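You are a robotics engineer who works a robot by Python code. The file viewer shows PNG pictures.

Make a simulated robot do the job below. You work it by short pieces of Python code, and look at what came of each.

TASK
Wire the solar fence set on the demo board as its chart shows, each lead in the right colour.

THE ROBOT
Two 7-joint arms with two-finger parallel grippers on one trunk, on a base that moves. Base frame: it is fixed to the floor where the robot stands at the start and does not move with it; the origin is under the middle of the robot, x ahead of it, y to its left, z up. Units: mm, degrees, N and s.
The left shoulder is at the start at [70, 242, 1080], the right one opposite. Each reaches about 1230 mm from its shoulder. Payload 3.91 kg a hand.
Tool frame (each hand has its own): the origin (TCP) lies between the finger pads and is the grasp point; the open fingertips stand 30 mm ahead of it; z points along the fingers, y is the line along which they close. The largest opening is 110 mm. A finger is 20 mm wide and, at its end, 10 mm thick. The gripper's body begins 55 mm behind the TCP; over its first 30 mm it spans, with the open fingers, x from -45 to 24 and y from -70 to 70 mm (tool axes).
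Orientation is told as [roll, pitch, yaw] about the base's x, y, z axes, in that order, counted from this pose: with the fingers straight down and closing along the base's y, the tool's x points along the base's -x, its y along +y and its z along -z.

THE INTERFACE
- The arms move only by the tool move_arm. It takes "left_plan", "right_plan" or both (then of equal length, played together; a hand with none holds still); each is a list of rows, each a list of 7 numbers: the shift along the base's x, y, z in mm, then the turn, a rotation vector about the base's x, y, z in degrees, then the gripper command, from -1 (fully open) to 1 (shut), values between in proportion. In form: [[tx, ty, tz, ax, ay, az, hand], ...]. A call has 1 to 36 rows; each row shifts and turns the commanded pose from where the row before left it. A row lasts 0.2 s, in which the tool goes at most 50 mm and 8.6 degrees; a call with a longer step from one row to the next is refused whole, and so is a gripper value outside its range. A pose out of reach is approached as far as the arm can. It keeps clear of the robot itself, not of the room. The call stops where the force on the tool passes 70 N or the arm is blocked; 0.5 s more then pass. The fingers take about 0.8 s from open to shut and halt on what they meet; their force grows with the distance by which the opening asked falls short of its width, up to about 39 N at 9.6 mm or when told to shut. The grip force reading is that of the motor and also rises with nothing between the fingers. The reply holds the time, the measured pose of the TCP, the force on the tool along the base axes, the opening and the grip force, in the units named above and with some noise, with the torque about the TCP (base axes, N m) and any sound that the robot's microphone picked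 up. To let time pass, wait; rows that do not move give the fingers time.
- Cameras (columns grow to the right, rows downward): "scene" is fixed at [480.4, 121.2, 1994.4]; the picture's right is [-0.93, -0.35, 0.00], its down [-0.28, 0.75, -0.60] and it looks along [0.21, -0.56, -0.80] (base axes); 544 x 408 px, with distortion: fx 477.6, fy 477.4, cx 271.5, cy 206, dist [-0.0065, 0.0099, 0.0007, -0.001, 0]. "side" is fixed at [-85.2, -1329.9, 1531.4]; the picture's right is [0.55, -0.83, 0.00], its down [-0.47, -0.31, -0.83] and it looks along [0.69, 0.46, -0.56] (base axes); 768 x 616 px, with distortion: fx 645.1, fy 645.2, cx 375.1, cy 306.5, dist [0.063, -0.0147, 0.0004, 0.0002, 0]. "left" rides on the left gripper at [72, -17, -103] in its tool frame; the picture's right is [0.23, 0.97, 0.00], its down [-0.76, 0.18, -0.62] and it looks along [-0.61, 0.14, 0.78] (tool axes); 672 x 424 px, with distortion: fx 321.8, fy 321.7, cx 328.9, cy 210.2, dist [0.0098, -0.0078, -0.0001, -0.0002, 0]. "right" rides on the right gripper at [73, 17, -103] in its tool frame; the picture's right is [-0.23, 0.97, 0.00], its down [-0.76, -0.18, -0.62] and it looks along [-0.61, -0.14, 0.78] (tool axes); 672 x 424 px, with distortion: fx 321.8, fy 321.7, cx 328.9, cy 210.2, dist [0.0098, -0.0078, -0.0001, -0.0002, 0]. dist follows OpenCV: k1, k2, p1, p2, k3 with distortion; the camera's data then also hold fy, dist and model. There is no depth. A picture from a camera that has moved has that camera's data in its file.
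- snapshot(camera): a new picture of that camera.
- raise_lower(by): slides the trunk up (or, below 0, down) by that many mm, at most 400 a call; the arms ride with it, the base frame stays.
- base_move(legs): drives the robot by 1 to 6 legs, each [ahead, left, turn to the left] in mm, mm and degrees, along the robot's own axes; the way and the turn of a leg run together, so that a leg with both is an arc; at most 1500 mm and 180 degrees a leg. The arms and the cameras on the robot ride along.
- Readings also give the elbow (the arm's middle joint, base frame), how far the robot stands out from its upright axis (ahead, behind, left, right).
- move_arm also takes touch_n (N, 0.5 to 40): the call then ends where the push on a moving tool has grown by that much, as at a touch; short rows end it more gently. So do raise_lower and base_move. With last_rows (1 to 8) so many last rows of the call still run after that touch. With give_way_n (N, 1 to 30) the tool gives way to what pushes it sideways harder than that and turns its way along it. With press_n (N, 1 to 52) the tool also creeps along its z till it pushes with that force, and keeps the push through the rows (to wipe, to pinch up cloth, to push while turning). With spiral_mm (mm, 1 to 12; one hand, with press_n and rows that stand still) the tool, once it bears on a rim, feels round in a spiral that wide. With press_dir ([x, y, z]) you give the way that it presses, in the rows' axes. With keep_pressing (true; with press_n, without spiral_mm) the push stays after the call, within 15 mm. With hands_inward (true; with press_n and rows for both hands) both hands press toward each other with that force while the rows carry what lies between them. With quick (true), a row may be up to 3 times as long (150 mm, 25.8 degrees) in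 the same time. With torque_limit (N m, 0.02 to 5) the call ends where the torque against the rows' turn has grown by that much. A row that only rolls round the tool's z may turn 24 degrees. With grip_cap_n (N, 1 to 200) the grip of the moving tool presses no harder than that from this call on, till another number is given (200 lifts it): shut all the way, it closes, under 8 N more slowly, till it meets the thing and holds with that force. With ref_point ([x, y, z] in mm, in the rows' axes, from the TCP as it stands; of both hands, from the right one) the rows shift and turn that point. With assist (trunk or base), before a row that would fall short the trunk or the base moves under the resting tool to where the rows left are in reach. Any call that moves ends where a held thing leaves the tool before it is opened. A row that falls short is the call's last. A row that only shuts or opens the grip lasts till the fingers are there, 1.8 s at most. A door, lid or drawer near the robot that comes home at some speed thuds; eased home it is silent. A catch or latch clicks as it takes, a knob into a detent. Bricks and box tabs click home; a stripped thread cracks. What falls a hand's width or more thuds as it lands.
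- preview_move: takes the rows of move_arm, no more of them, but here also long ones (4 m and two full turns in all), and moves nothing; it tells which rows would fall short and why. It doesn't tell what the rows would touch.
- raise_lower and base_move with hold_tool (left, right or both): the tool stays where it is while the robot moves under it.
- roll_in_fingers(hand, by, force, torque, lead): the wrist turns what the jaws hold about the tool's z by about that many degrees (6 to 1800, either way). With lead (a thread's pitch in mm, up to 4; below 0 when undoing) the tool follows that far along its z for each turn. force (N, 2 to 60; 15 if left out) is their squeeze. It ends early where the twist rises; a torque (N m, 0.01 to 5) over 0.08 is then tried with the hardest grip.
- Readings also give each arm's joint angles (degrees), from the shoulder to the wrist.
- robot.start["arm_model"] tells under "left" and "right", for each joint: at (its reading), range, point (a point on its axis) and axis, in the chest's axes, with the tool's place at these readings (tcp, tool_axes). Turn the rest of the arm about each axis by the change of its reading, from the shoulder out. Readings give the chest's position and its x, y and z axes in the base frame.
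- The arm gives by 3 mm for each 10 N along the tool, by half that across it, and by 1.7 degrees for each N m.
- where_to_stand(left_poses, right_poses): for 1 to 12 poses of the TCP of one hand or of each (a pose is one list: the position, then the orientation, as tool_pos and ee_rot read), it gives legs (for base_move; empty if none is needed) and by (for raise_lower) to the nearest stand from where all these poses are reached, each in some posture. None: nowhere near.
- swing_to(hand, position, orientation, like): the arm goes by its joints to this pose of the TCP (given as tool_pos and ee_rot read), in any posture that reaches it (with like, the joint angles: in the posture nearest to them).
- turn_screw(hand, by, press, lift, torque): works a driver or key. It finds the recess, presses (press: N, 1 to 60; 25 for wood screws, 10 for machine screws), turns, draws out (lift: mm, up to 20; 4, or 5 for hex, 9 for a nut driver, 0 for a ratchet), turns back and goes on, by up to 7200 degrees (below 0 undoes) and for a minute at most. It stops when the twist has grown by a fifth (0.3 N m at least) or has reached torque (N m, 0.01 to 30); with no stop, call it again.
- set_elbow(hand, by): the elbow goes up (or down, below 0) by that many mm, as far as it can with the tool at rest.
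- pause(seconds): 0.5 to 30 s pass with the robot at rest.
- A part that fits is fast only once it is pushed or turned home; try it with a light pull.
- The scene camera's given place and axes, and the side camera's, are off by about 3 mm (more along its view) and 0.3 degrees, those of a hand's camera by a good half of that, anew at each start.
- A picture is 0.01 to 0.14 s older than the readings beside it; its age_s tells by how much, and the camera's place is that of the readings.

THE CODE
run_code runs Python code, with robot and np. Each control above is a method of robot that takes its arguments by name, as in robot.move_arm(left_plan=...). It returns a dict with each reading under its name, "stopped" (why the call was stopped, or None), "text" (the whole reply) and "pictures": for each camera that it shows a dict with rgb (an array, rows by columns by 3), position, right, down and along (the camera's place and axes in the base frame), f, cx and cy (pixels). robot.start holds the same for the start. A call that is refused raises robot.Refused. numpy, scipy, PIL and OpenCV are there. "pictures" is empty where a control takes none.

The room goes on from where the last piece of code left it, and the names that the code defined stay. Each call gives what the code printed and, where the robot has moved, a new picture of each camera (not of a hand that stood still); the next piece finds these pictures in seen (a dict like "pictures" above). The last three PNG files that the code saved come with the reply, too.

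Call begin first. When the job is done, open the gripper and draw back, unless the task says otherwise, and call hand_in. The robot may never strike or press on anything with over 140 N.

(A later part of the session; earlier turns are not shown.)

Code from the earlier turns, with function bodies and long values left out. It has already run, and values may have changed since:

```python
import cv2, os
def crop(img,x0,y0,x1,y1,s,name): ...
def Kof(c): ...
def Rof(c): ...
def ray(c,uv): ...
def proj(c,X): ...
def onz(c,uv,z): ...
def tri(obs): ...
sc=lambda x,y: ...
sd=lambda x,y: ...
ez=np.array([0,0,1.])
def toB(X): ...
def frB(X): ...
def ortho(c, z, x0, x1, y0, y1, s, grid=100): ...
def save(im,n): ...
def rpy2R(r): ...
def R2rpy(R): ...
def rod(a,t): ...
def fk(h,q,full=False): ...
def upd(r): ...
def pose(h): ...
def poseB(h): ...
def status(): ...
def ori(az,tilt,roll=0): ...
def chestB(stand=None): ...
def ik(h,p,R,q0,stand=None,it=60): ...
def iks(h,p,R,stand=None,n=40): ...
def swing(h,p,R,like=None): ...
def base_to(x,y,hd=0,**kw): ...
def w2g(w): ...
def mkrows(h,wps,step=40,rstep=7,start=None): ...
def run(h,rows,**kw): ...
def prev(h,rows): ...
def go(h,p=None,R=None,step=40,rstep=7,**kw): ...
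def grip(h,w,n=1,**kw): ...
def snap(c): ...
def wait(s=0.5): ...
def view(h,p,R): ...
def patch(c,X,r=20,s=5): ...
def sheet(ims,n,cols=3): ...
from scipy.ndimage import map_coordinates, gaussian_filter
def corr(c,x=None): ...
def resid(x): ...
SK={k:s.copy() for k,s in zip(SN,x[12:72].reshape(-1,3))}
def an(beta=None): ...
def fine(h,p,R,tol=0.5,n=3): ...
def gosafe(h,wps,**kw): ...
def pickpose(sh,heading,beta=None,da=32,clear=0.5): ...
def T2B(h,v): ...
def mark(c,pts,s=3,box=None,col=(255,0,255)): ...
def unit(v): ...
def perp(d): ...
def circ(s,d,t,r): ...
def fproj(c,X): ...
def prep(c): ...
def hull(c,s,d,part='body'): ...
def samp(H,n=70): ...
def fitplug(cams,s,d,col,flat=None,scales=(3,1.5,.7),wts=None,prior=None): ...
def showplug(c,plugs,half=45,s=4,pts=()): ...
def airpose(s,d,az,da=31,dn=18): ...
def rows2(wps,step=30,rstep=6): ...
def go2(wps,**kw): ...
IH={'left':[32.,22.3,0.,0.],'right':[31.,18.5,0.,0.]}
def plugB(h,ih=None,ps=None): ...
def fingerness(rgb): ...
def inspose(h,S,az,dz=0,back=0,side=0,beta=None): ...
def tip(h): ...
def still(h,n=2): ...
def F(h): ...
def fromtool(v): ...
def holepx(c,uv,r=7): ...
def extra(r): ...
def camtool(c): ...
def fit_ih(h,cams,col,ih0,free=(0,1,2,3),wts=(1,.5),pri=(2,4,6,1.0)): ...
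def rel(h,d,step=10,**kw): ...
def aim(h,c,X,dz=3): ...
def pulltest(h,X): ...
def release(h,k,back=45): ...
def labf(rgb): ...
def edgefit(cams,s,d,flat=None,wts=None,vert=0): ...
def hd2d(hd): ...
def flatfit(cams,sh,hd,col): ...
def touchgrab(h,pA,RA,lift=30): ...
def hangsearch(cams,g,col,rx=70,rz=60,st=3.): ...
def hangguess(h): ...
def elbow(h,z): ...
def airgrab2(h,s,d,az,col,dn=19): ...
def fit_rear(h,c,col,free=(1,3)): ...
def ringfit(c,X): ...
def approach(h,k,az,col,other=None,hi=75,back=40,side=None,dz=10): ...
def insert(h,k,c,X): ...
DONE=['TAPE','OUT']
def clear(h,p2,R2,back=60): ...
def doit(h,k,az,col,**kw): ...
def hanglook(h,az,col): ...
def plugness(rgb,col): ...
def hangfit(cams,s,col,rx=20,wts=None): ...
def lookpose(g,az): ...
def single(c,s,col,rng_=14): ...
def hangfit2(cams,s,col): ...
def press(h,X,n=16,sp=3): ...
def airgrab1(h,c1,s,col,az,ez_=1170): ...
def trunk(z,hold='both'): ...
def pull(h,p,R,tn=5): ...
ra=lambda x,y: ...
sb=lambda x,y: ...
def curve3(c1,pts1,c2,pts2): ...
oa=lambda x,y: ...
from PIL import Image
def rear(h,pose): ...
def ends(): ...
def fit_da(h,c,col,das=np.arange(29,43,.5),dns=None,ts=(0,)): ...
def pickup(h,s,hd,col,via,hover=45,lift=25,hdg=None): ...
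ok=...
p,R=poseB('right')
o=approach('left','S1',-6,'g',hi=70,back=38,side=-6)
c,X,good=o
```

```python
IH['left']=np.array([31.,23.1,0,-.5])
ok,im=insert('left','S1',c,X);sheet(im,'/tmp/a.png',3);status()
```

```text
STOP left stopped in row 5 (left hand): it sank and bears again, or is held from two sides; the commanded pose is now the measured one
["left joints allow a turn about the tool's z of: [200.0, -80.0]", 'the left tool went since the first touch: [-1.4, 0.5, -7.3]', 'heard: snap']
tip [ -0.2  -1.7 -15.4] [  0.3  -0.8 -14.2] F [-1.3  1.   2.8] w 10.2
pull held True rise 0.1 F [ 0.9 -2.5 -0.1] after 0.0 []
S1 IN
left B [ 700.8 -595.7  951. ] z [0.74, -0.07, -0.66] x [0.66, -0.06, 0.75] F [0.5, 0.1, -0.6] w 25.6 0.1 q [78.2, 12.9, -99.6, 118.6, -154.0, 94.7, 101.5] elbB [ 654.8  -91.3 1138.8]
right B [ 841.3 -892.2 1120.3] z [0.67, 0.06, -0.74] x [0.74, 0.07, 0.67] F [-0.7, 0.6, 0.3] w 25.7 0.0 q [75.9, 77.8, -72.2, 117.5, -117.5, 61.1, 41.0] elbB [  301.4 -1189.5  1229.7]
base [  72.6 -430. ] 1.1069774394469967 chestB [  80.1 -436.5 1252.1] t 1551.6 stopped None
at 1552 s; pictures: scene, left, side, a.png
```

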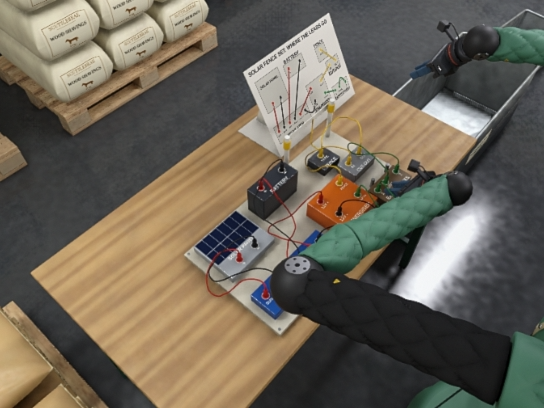

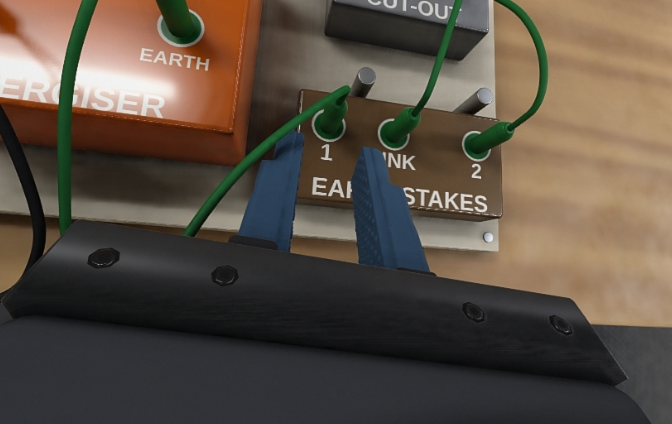

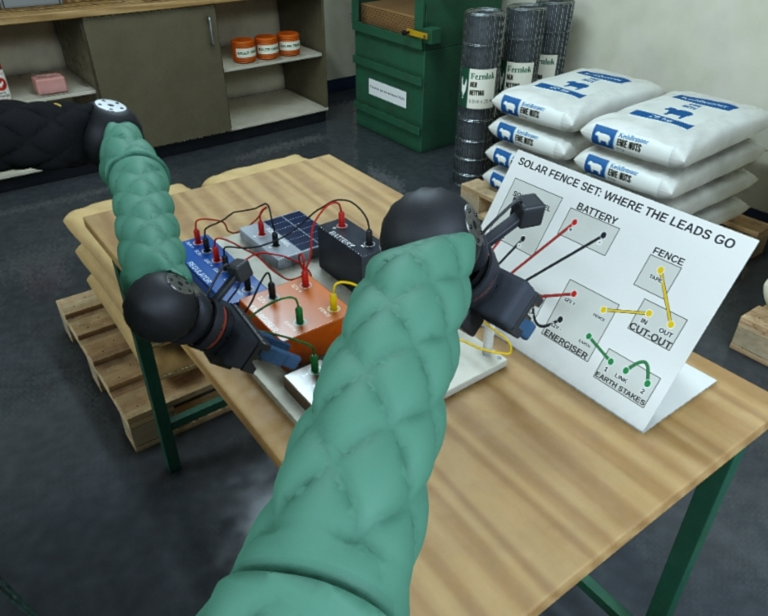

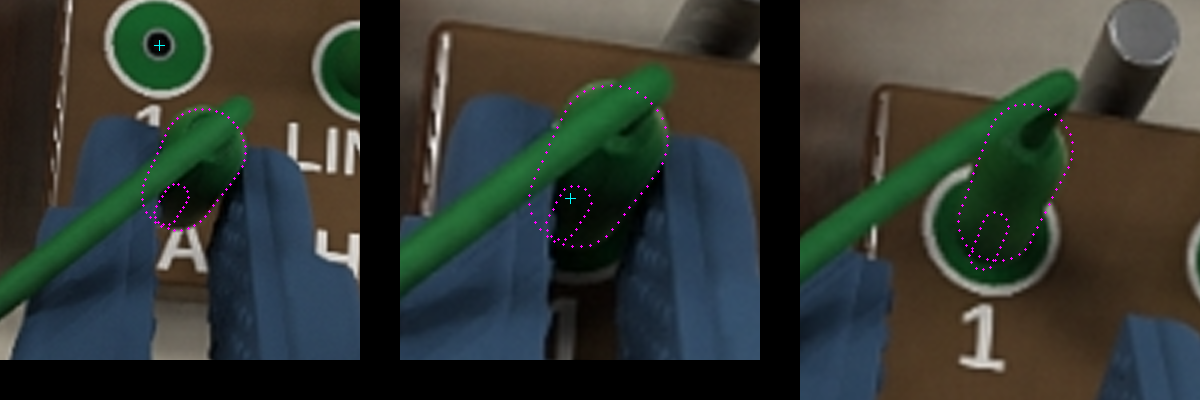

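```python
p,R=poseB('left')
gosafe('left',[(p+[-22,-22,28],None),(p+[-30,-50,75],ori(-10,44))],step=8,rstep=3);wait(.6)
a=snap('left')['rgb'];print(F('left'))
gosafe('left',[([690,-620,1120],ori(-12,40))],step=12,rstep=3);wait(.6);status();save(a,'/tmp/a.png')
```

```text
[ 0.  -0.1  0.3]
left B [ 691.4 -621.3 1118.6] z [0.63, -0.13, -0.77] x [0.75, -0.16, 0.64] F [0.1, -0.3, -0.5] w 25.6 0.0 q [93.9, 11.8, -90.7, 119.7, -127.0, 91.8, 95.1] elbB [ 670.4 -102.6 1284. ]
right B [ 841.4 -892.1 1120.2] z [0.67, 0.06, -0.74] x [0.74, 0.07, 0.67] F [0.3, 0.2, 1.0] w 25.7 0.0 q [77.1, 77.8, -72.9, 117.5, -117.1, 61.3, 41.0] elbB [  300.5 -1193.1  1227.6]
base [  72.6 -430. ] 1.1069774394469967 chestB [  80.5 -436.5 1247.4] t 1558.1 stopped None
at 1558 s; pictures: scene, left, side, a.png
```

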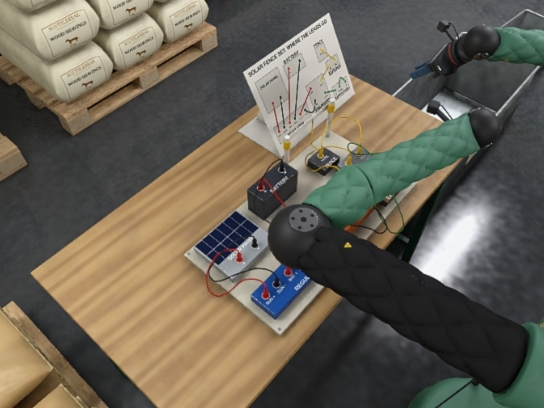

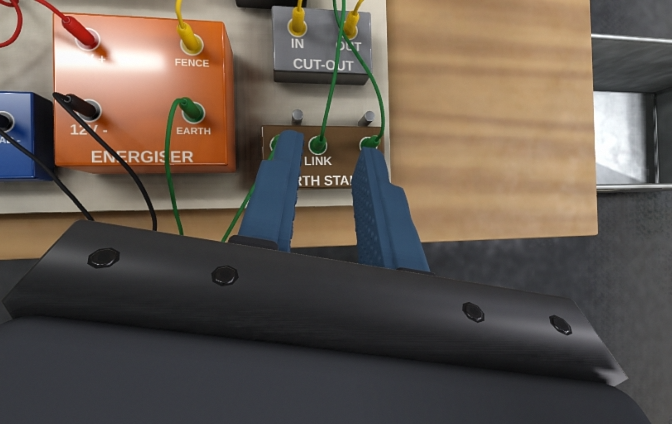

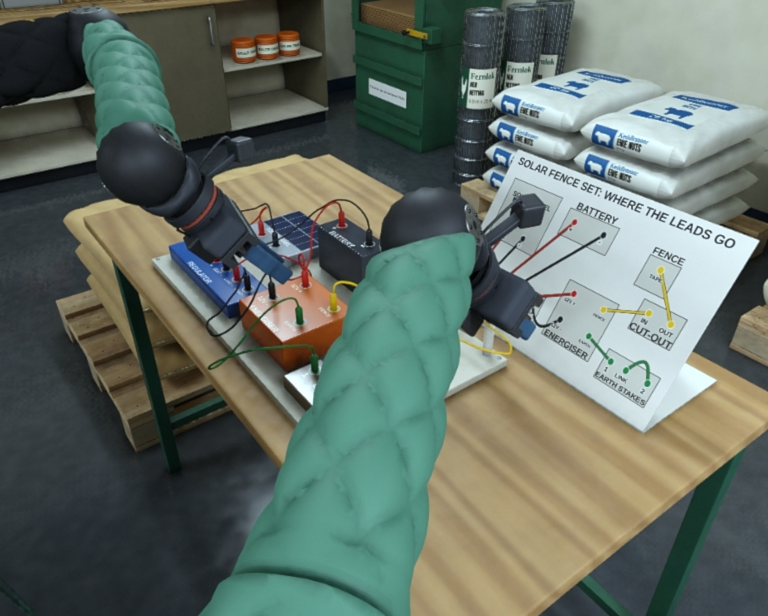

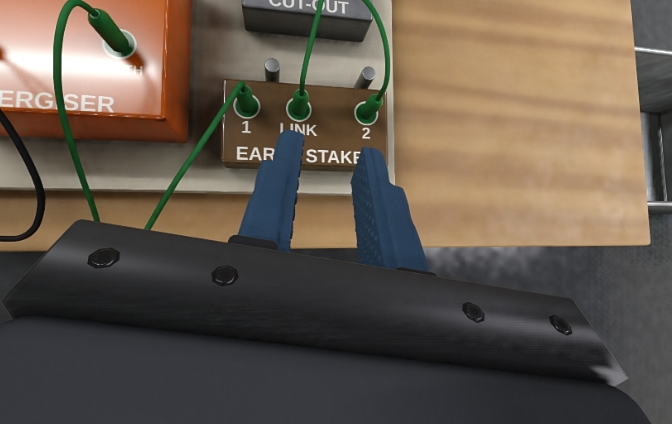

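```python
gosafe('left',[([700,-560,1180],ori(-12,38)),([740,-230,1200],ori(-10,35))],step=25,rstep=4)
gosafe('right',[([860,-800,1150],ori(0,60)),([920,-760,1130],ori(0,78))],step=20,rstep=4);wait(.8);status()
c=snap('right');Image.fromarray(c['rgb'][0:250]).resize((1680,625),Image.BICUBIC).save('/tmp/a.png')
```

```text
right PREVIEW: right hand would fall short: row 9, 10 (row 9: joint 5 at its end (1 is at the shoulder); short by 7.0 mm and 2.0 degrees; another posture of the arm reaches the last pose; with assist the robot looks for a place from which the rows are in reach)
left B [ 740.5 -228.5 1200.5] z [0.57, -0.1, -0.82] x [0.8, -0.14, 0.58] F [0.2, 0.2, -0.4] w 25.6 0.1 q [95.7, 57.7, -82.4, 131.2, -111.4, 80.7, 63.8] elbB [ 447.9  257.1 1290.3]
right B [ 841.4 -892.  1120.2] z [0.67, 0.06, -0.74] x [0.74, 0.07, 0.67] F [-0.6, 0.0, 0.0] w 25.7 0.2 q [76.1, 78.0, -72.8, 117.2, -117.4, 60.5, 40.8] elbB [  297.7 -1191.4  1230.4]
base [  72.6 -430. ] 1.1069774394469967 chestB [  79.5 -432.7 1254.2] t 1563.7 stopped None
at 1564 s; pictures: scene, left, side, a.png
```

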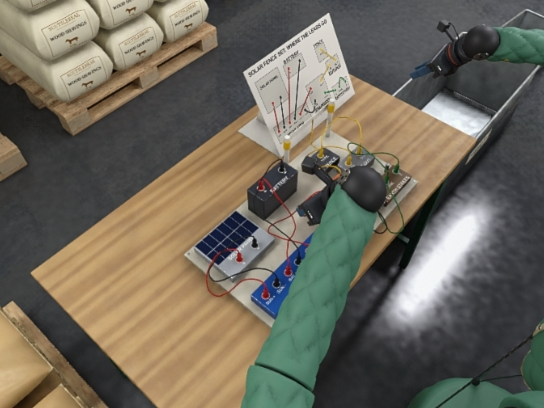

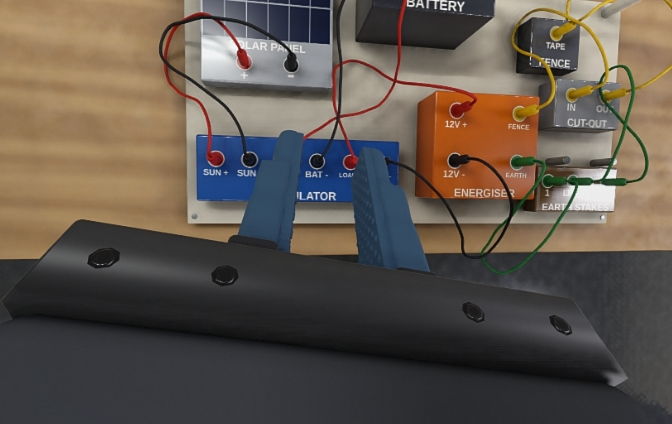

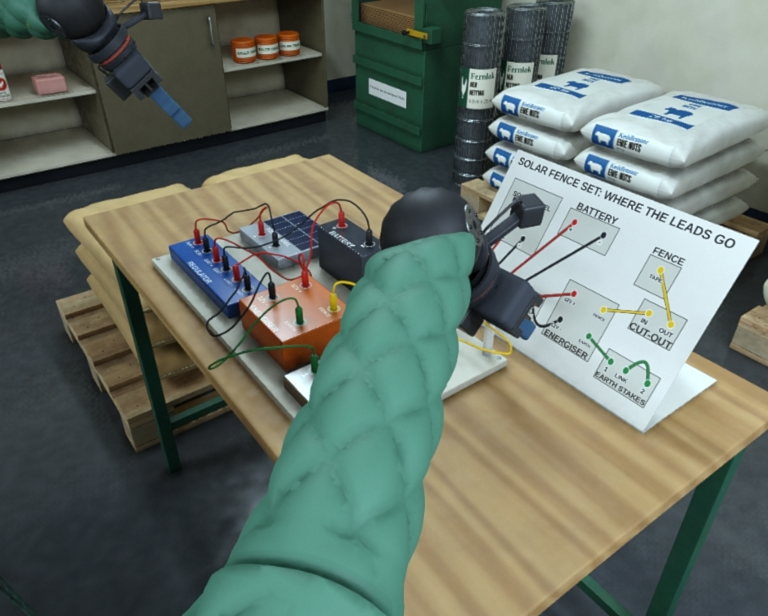

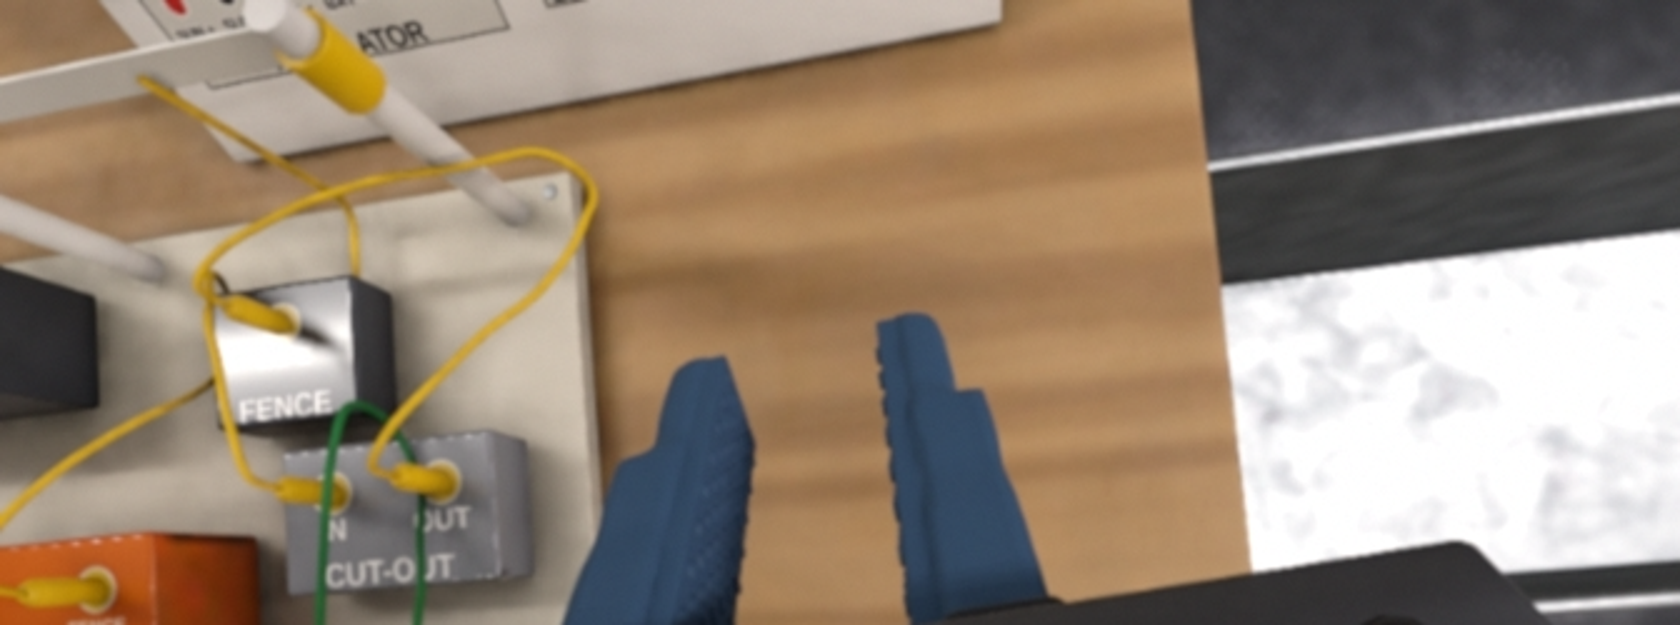

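```python
for p_,t_ in (([960,-790,1200],70),([960,-790,1220],66),([980,-790,1230],60)):
    if gosafe('right',[(p_,ori(8,t_))],step=20,rstep=4): break
wait(.8);status()
c=snap('right');Image.fromarray(c['rgb'][0:270,100:580]).resize((1680,945),Image.BICUBIC).save('/tmp/a.png')
```

```text
left B [ 740.5 -228.3 1200.4] z [0.57, -0.11, -0.82] x [0.8, -0.14, 0.58] F [-0.4, -0.1, 0.3] w 25.6 0.0 q [95.8, 57.7, -82.4, 131.3, -111.4, 80.8, 63.9] elbB [ 447.9  257.1 1290.3]
right B [ 959.2 -787.2 1202.7] z [0.93, 0.13, -0.34] x [0.34, 0.05, 0.94] F [0.1, 0.3, 0.4] w 25.7 0.0 q [72.7, 64.9, -66.5, 112.1, -146.3, 48.1, 55.6] elbB [  405.3 -1141.4  1191.1]
base [  72.6 -430. ] 1.1069774394469967 chestB [  80.3 -431.4 1252.9] t 1566.8 stopped None
at 1567 s; pictures: scene, right, side, a.png
```

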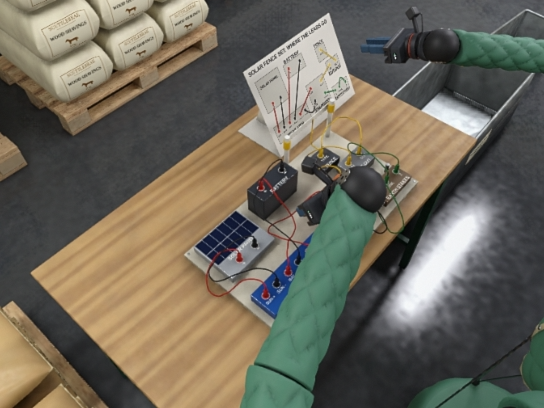

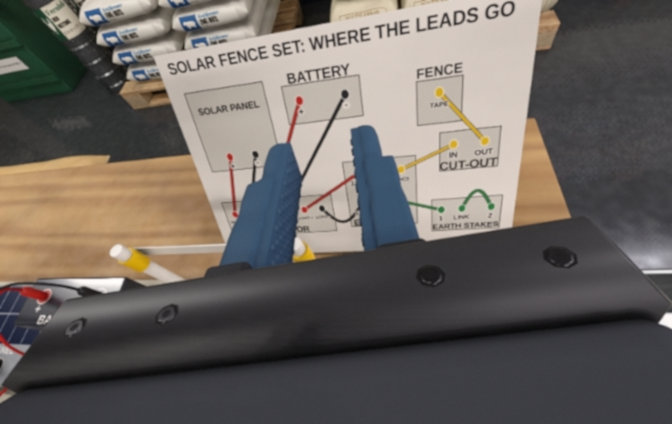

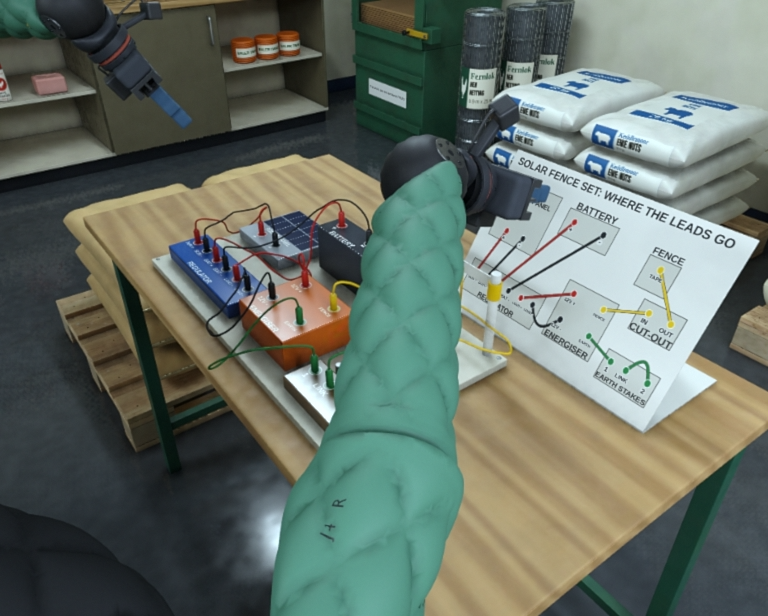

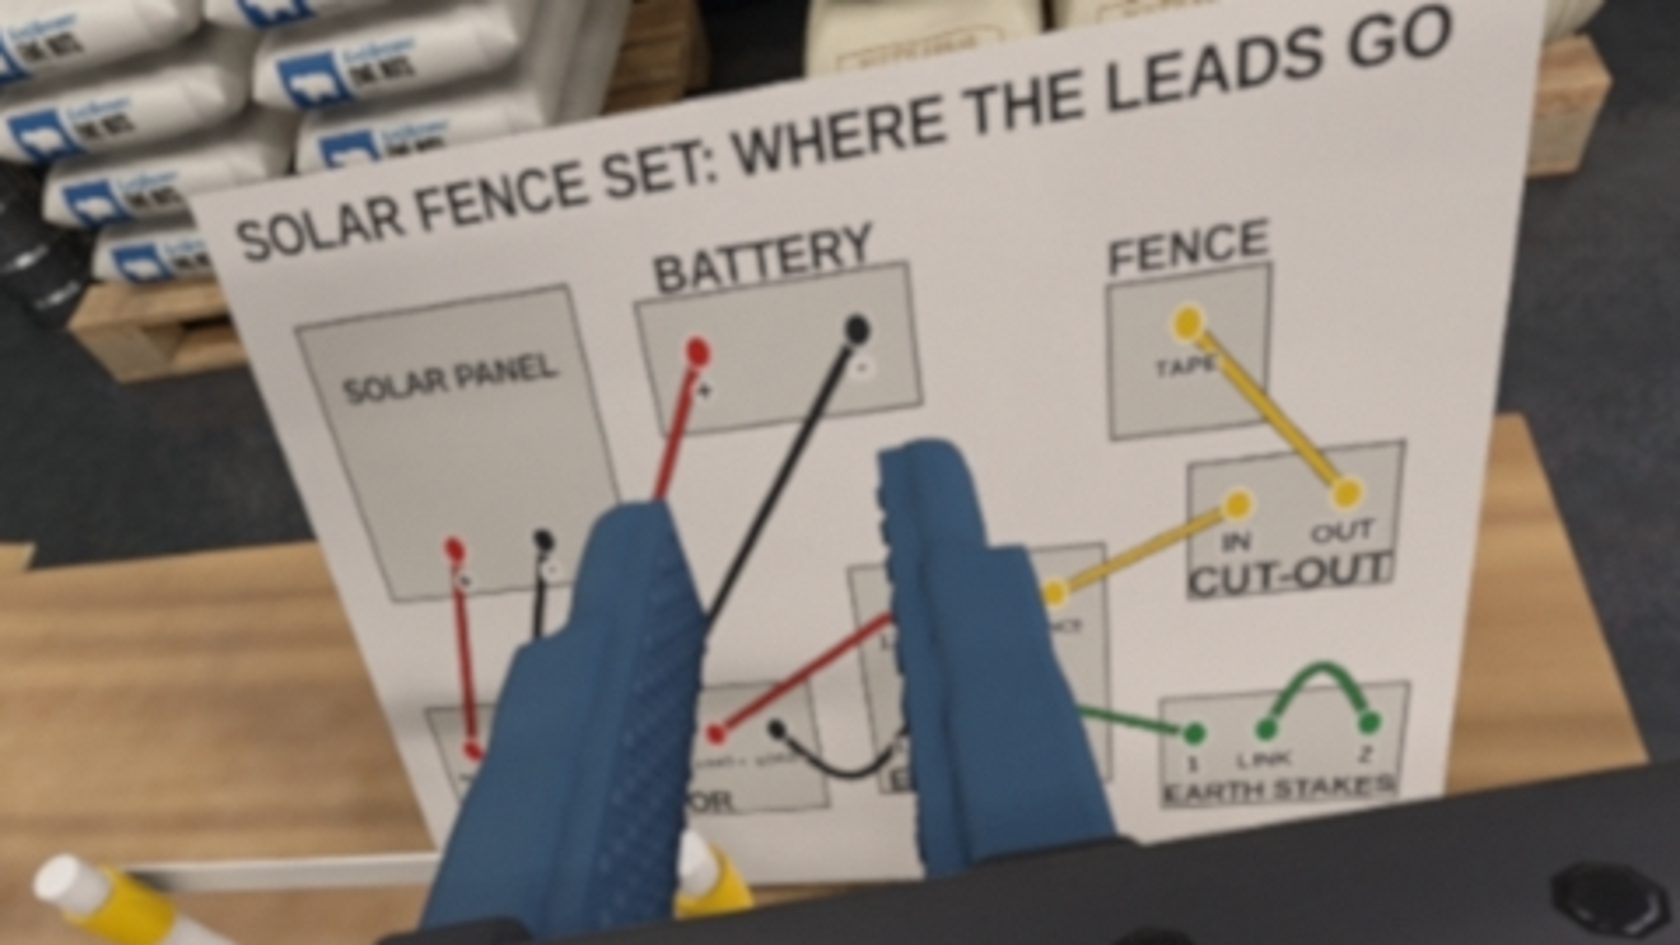

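```python
gosafe('right',[([760,-660,1230],ori(15,35))],step=22,rstep=4)
grip('left',110);grip('right',110)
go2([{'left':([690,-190,1250],ori(-10,25)),'right':([690,-660,1250],ori(15,25))}],step=20,rstep=4)
base_to(0,-60);status();wait(2.)
cd=snap('side');cs=snap('scene')
ims=[]
for k in SK:
    im=np.ascontiguousarray(showplug(cd,[(SK[k],-ez)],18,8));cv2.putText(im,k,(4,20),0,.7,(255,255,255),2);ims.append(im)
sheet(ims,'/tmp/a.png',5);print(DONE,len(set(DONE)))
```

```text
left B [ 624.4  168.7 1248.4] z [0.41, -0.08, -0.91] x [0.89, -0.17, 0.42] F [-0.3, -0.1, 0.3] w 109.7 0.0 q [100.0, 61.1, -78.5, 131.5, -94.8, 88.9, 59.4] elbB [ 355.2  639.5 1312.8]
right B [ 614.9 -297.9 1249.4] z [0.41, 0.1, -0.91] x [0.88, 0.22, 0.42] F [-0.6, -0.9, -0.1] w 110.3 0.0 q [89.8, 61.6, -66.3, 132.6, -95.5, 93.5, 55.5] elbB [ 359.8 -759.  1268.9]
base [  0.6 -62.2] 0.10697743944699667 chestB [   9.2  -59.2 1254.9] t 1578.1 stopped None
['TAPE', 'OUT', 'IN', 'EF', 'P+', 'SUN+', 'P-', 'SUN-', 'B+', 'BAT+', 'B-', 'BAT-', '12+', 'LOAD+', '12-', 'LOAD-', 'S2', 'LINK', 'EE', 'S1'] 20
at 1580 s; pictures: scene, right, left, side, a.png
```

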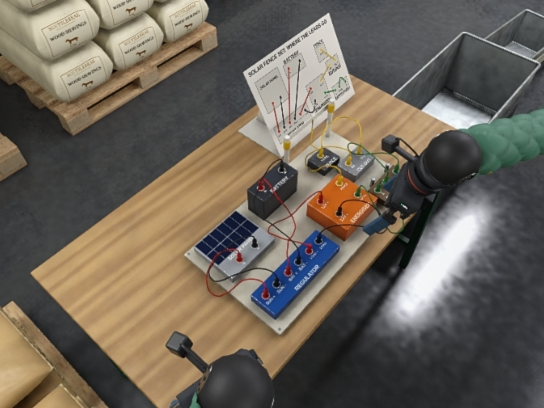

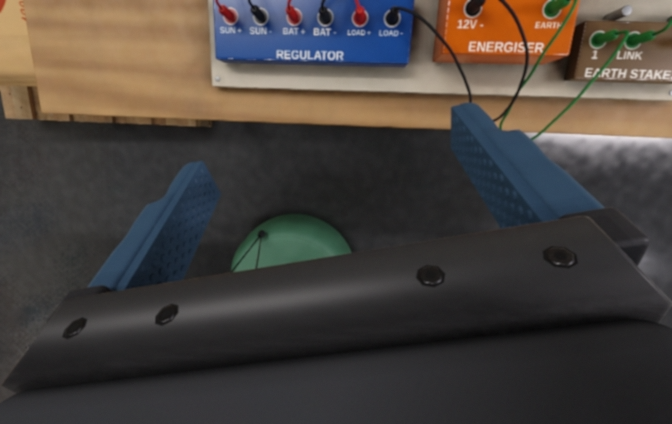

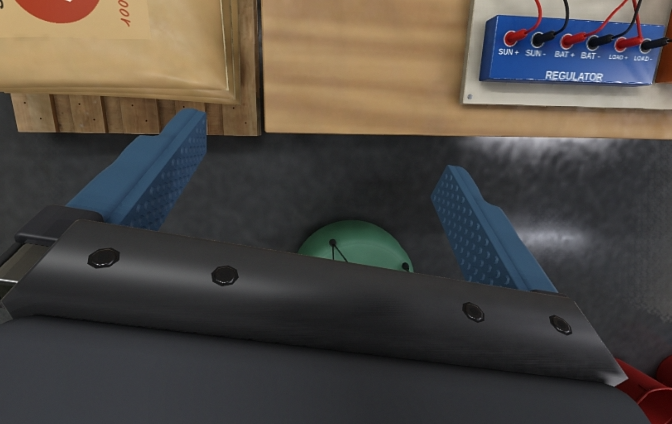

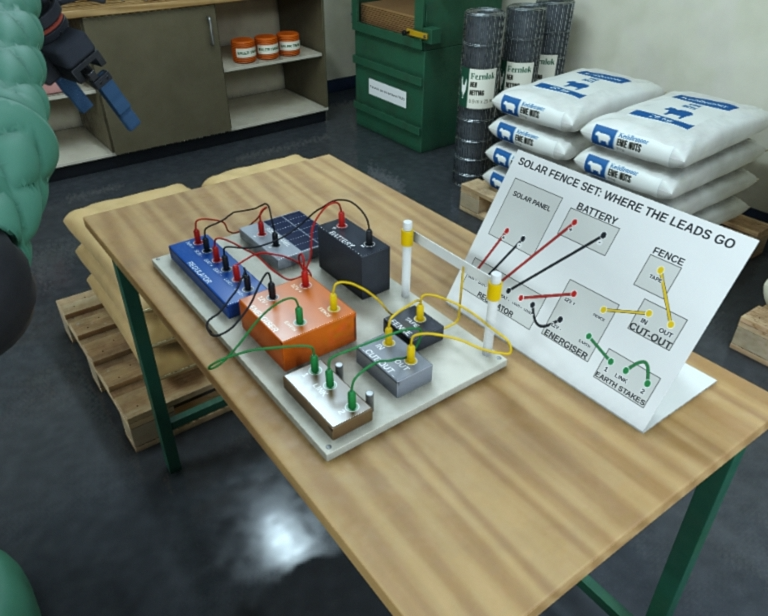

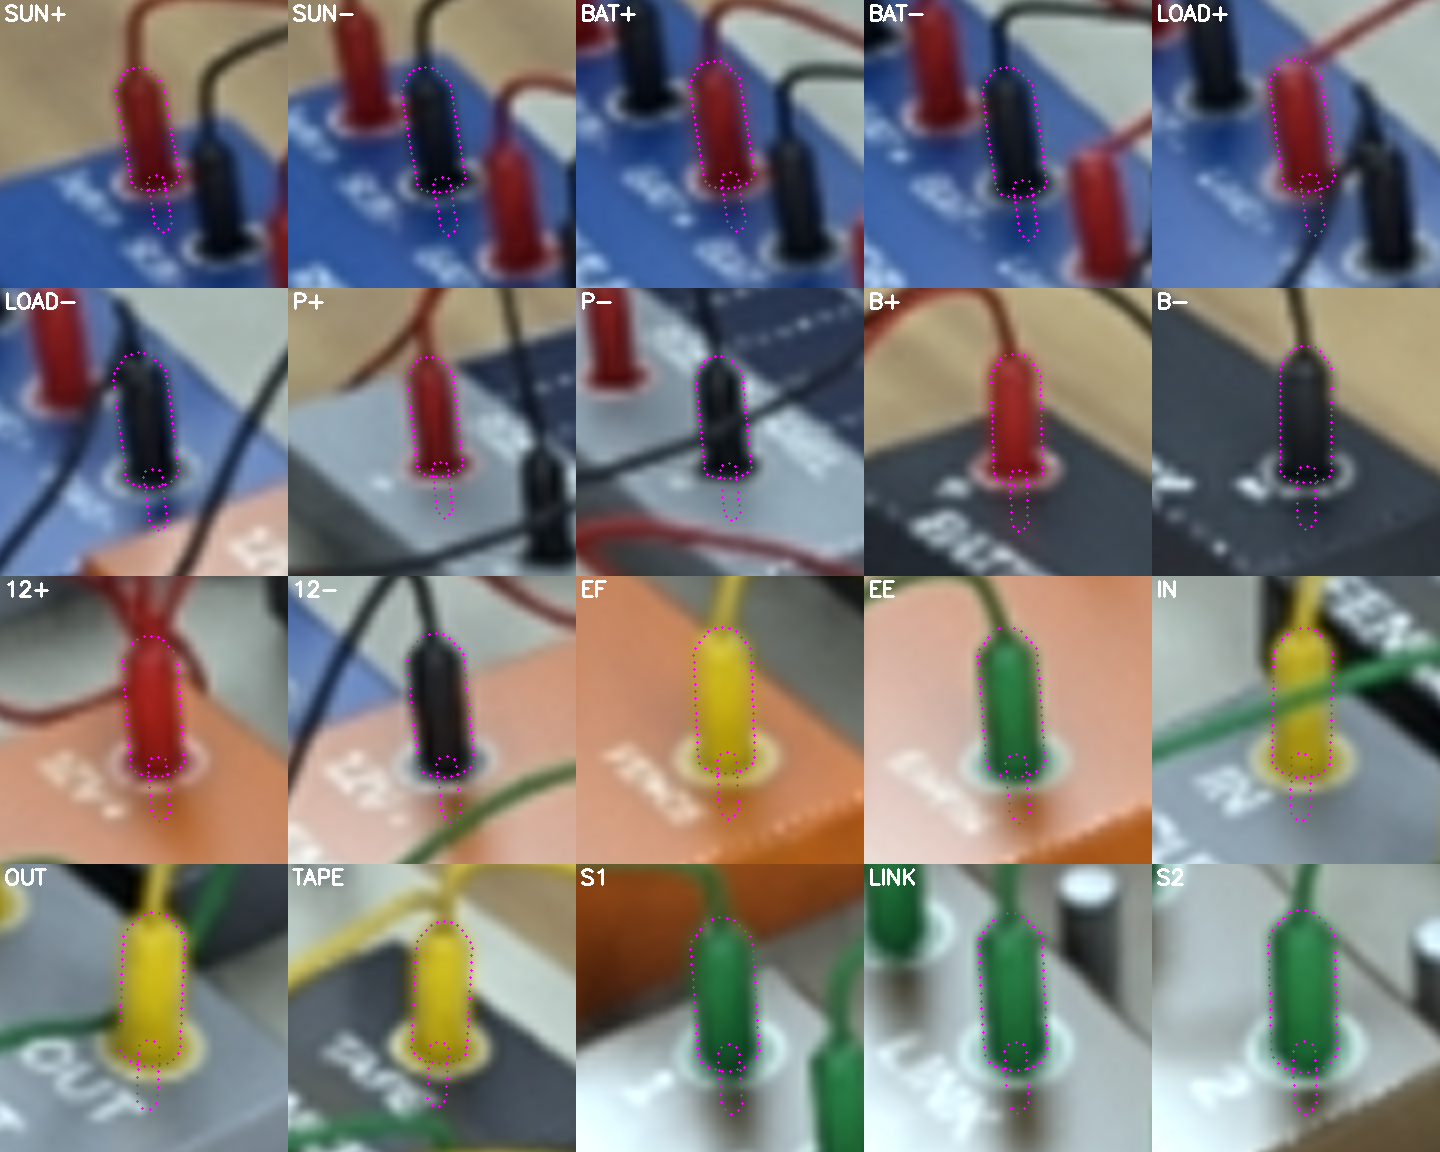

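```python
r=robot.pause(seconds=10);print([l for l in r['text'].split('\n') if 'heard' in l or 'sound' in l])
cd2=snap('side');cs2=snap('scene')
s0=robot.start['pictures']
def df(a,b):
    a=gaussian_filter(a.astype('f4'),(1,1,0));b=gaussian_filter(b.astype('f4'),(1,1,0));b*=a.mean((0,1))/b.mean((0,1))
    return np.clip(np.abs(a-b)*4,0,255).astype('u1')
save(np.hstack([df(s0['side']['rgb'],cd2['rgb']),df(cd['rgb'],cd2['rgb'])]),'/tmp/a.png')
save(np.hstack([s0['scene']['rgb'],cs2['rgb'],df(s0['scene']['rgb'],cs2['rgb'])]),'/tmp/b.png')
Image.fromarray(cd2['rgb'][180:470,140:530]).resize((1365,1015),Image.BICUBIC).save('/tmp/c.png')
```

```text
[]
at 1590 s; pictures: scene, side, a.png, b.png, c.png
```

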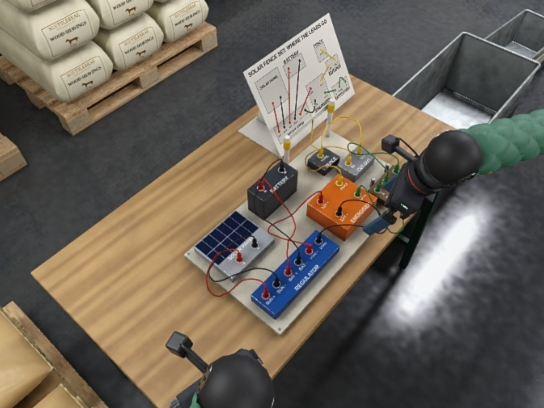

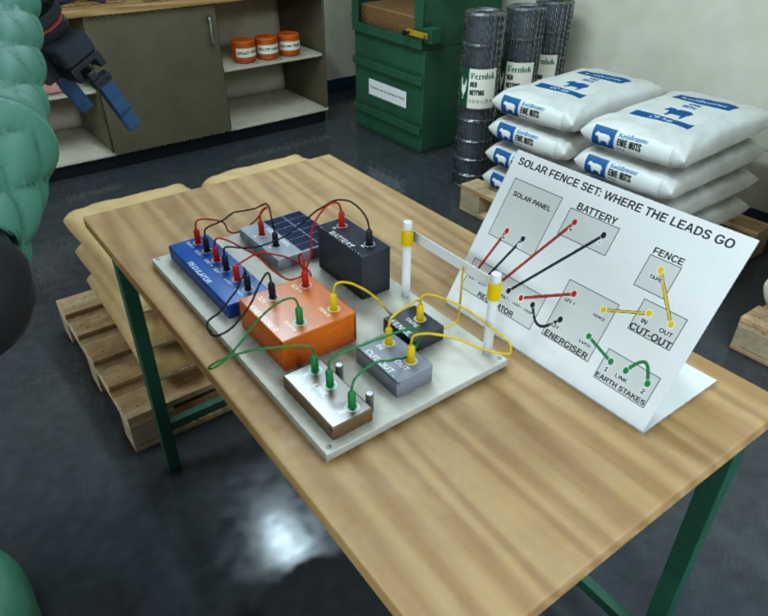

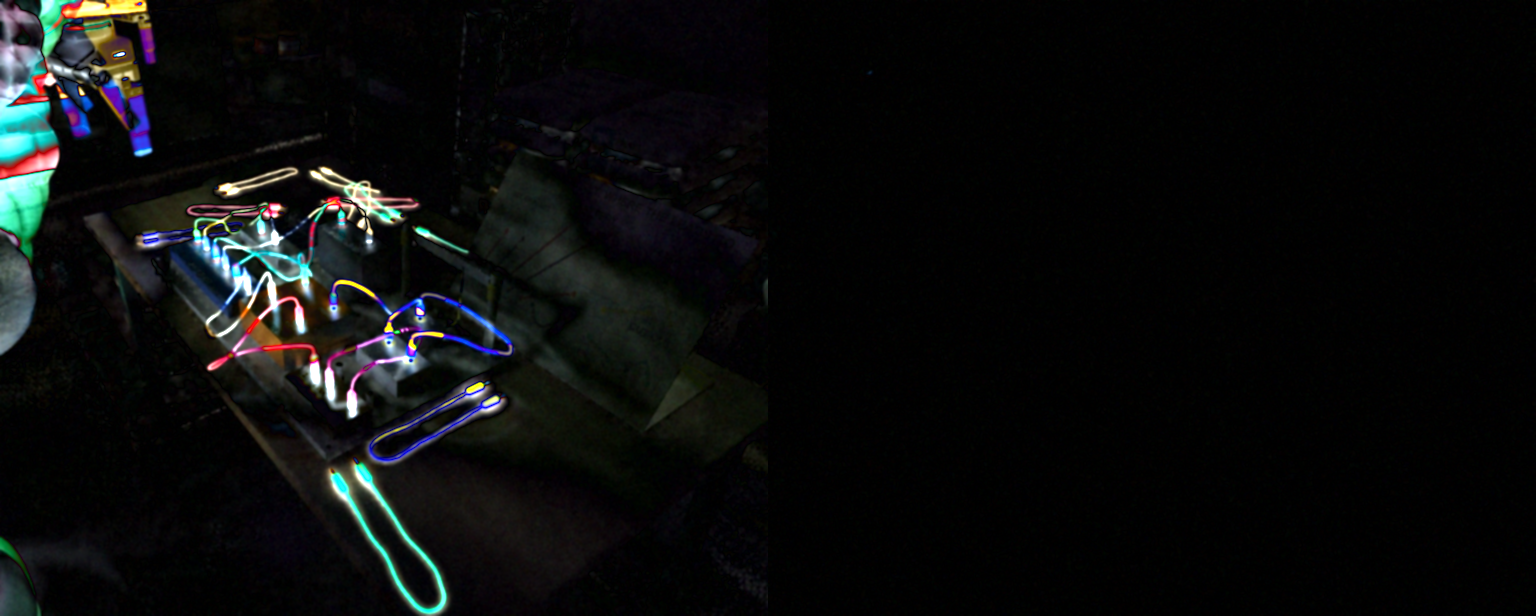

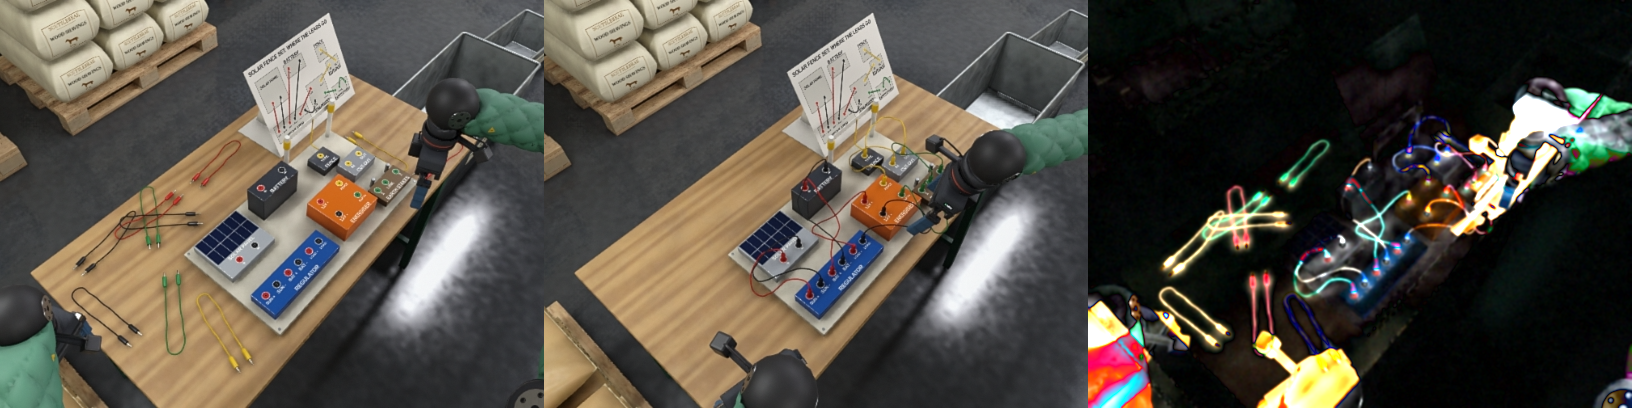

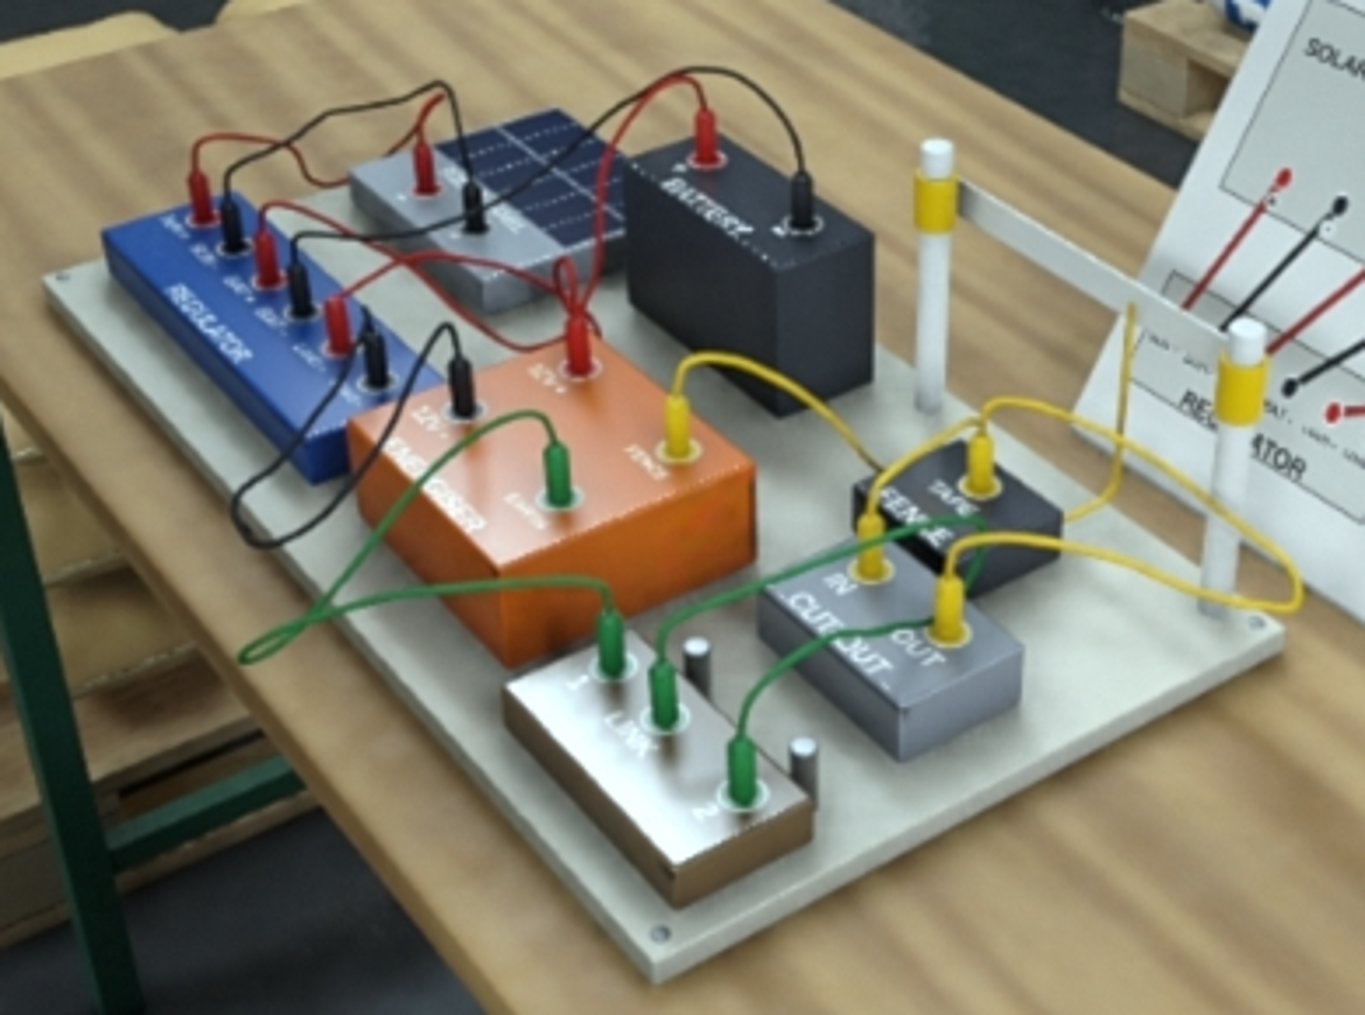

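Request:
hand_in()

```text
Handed in.
```

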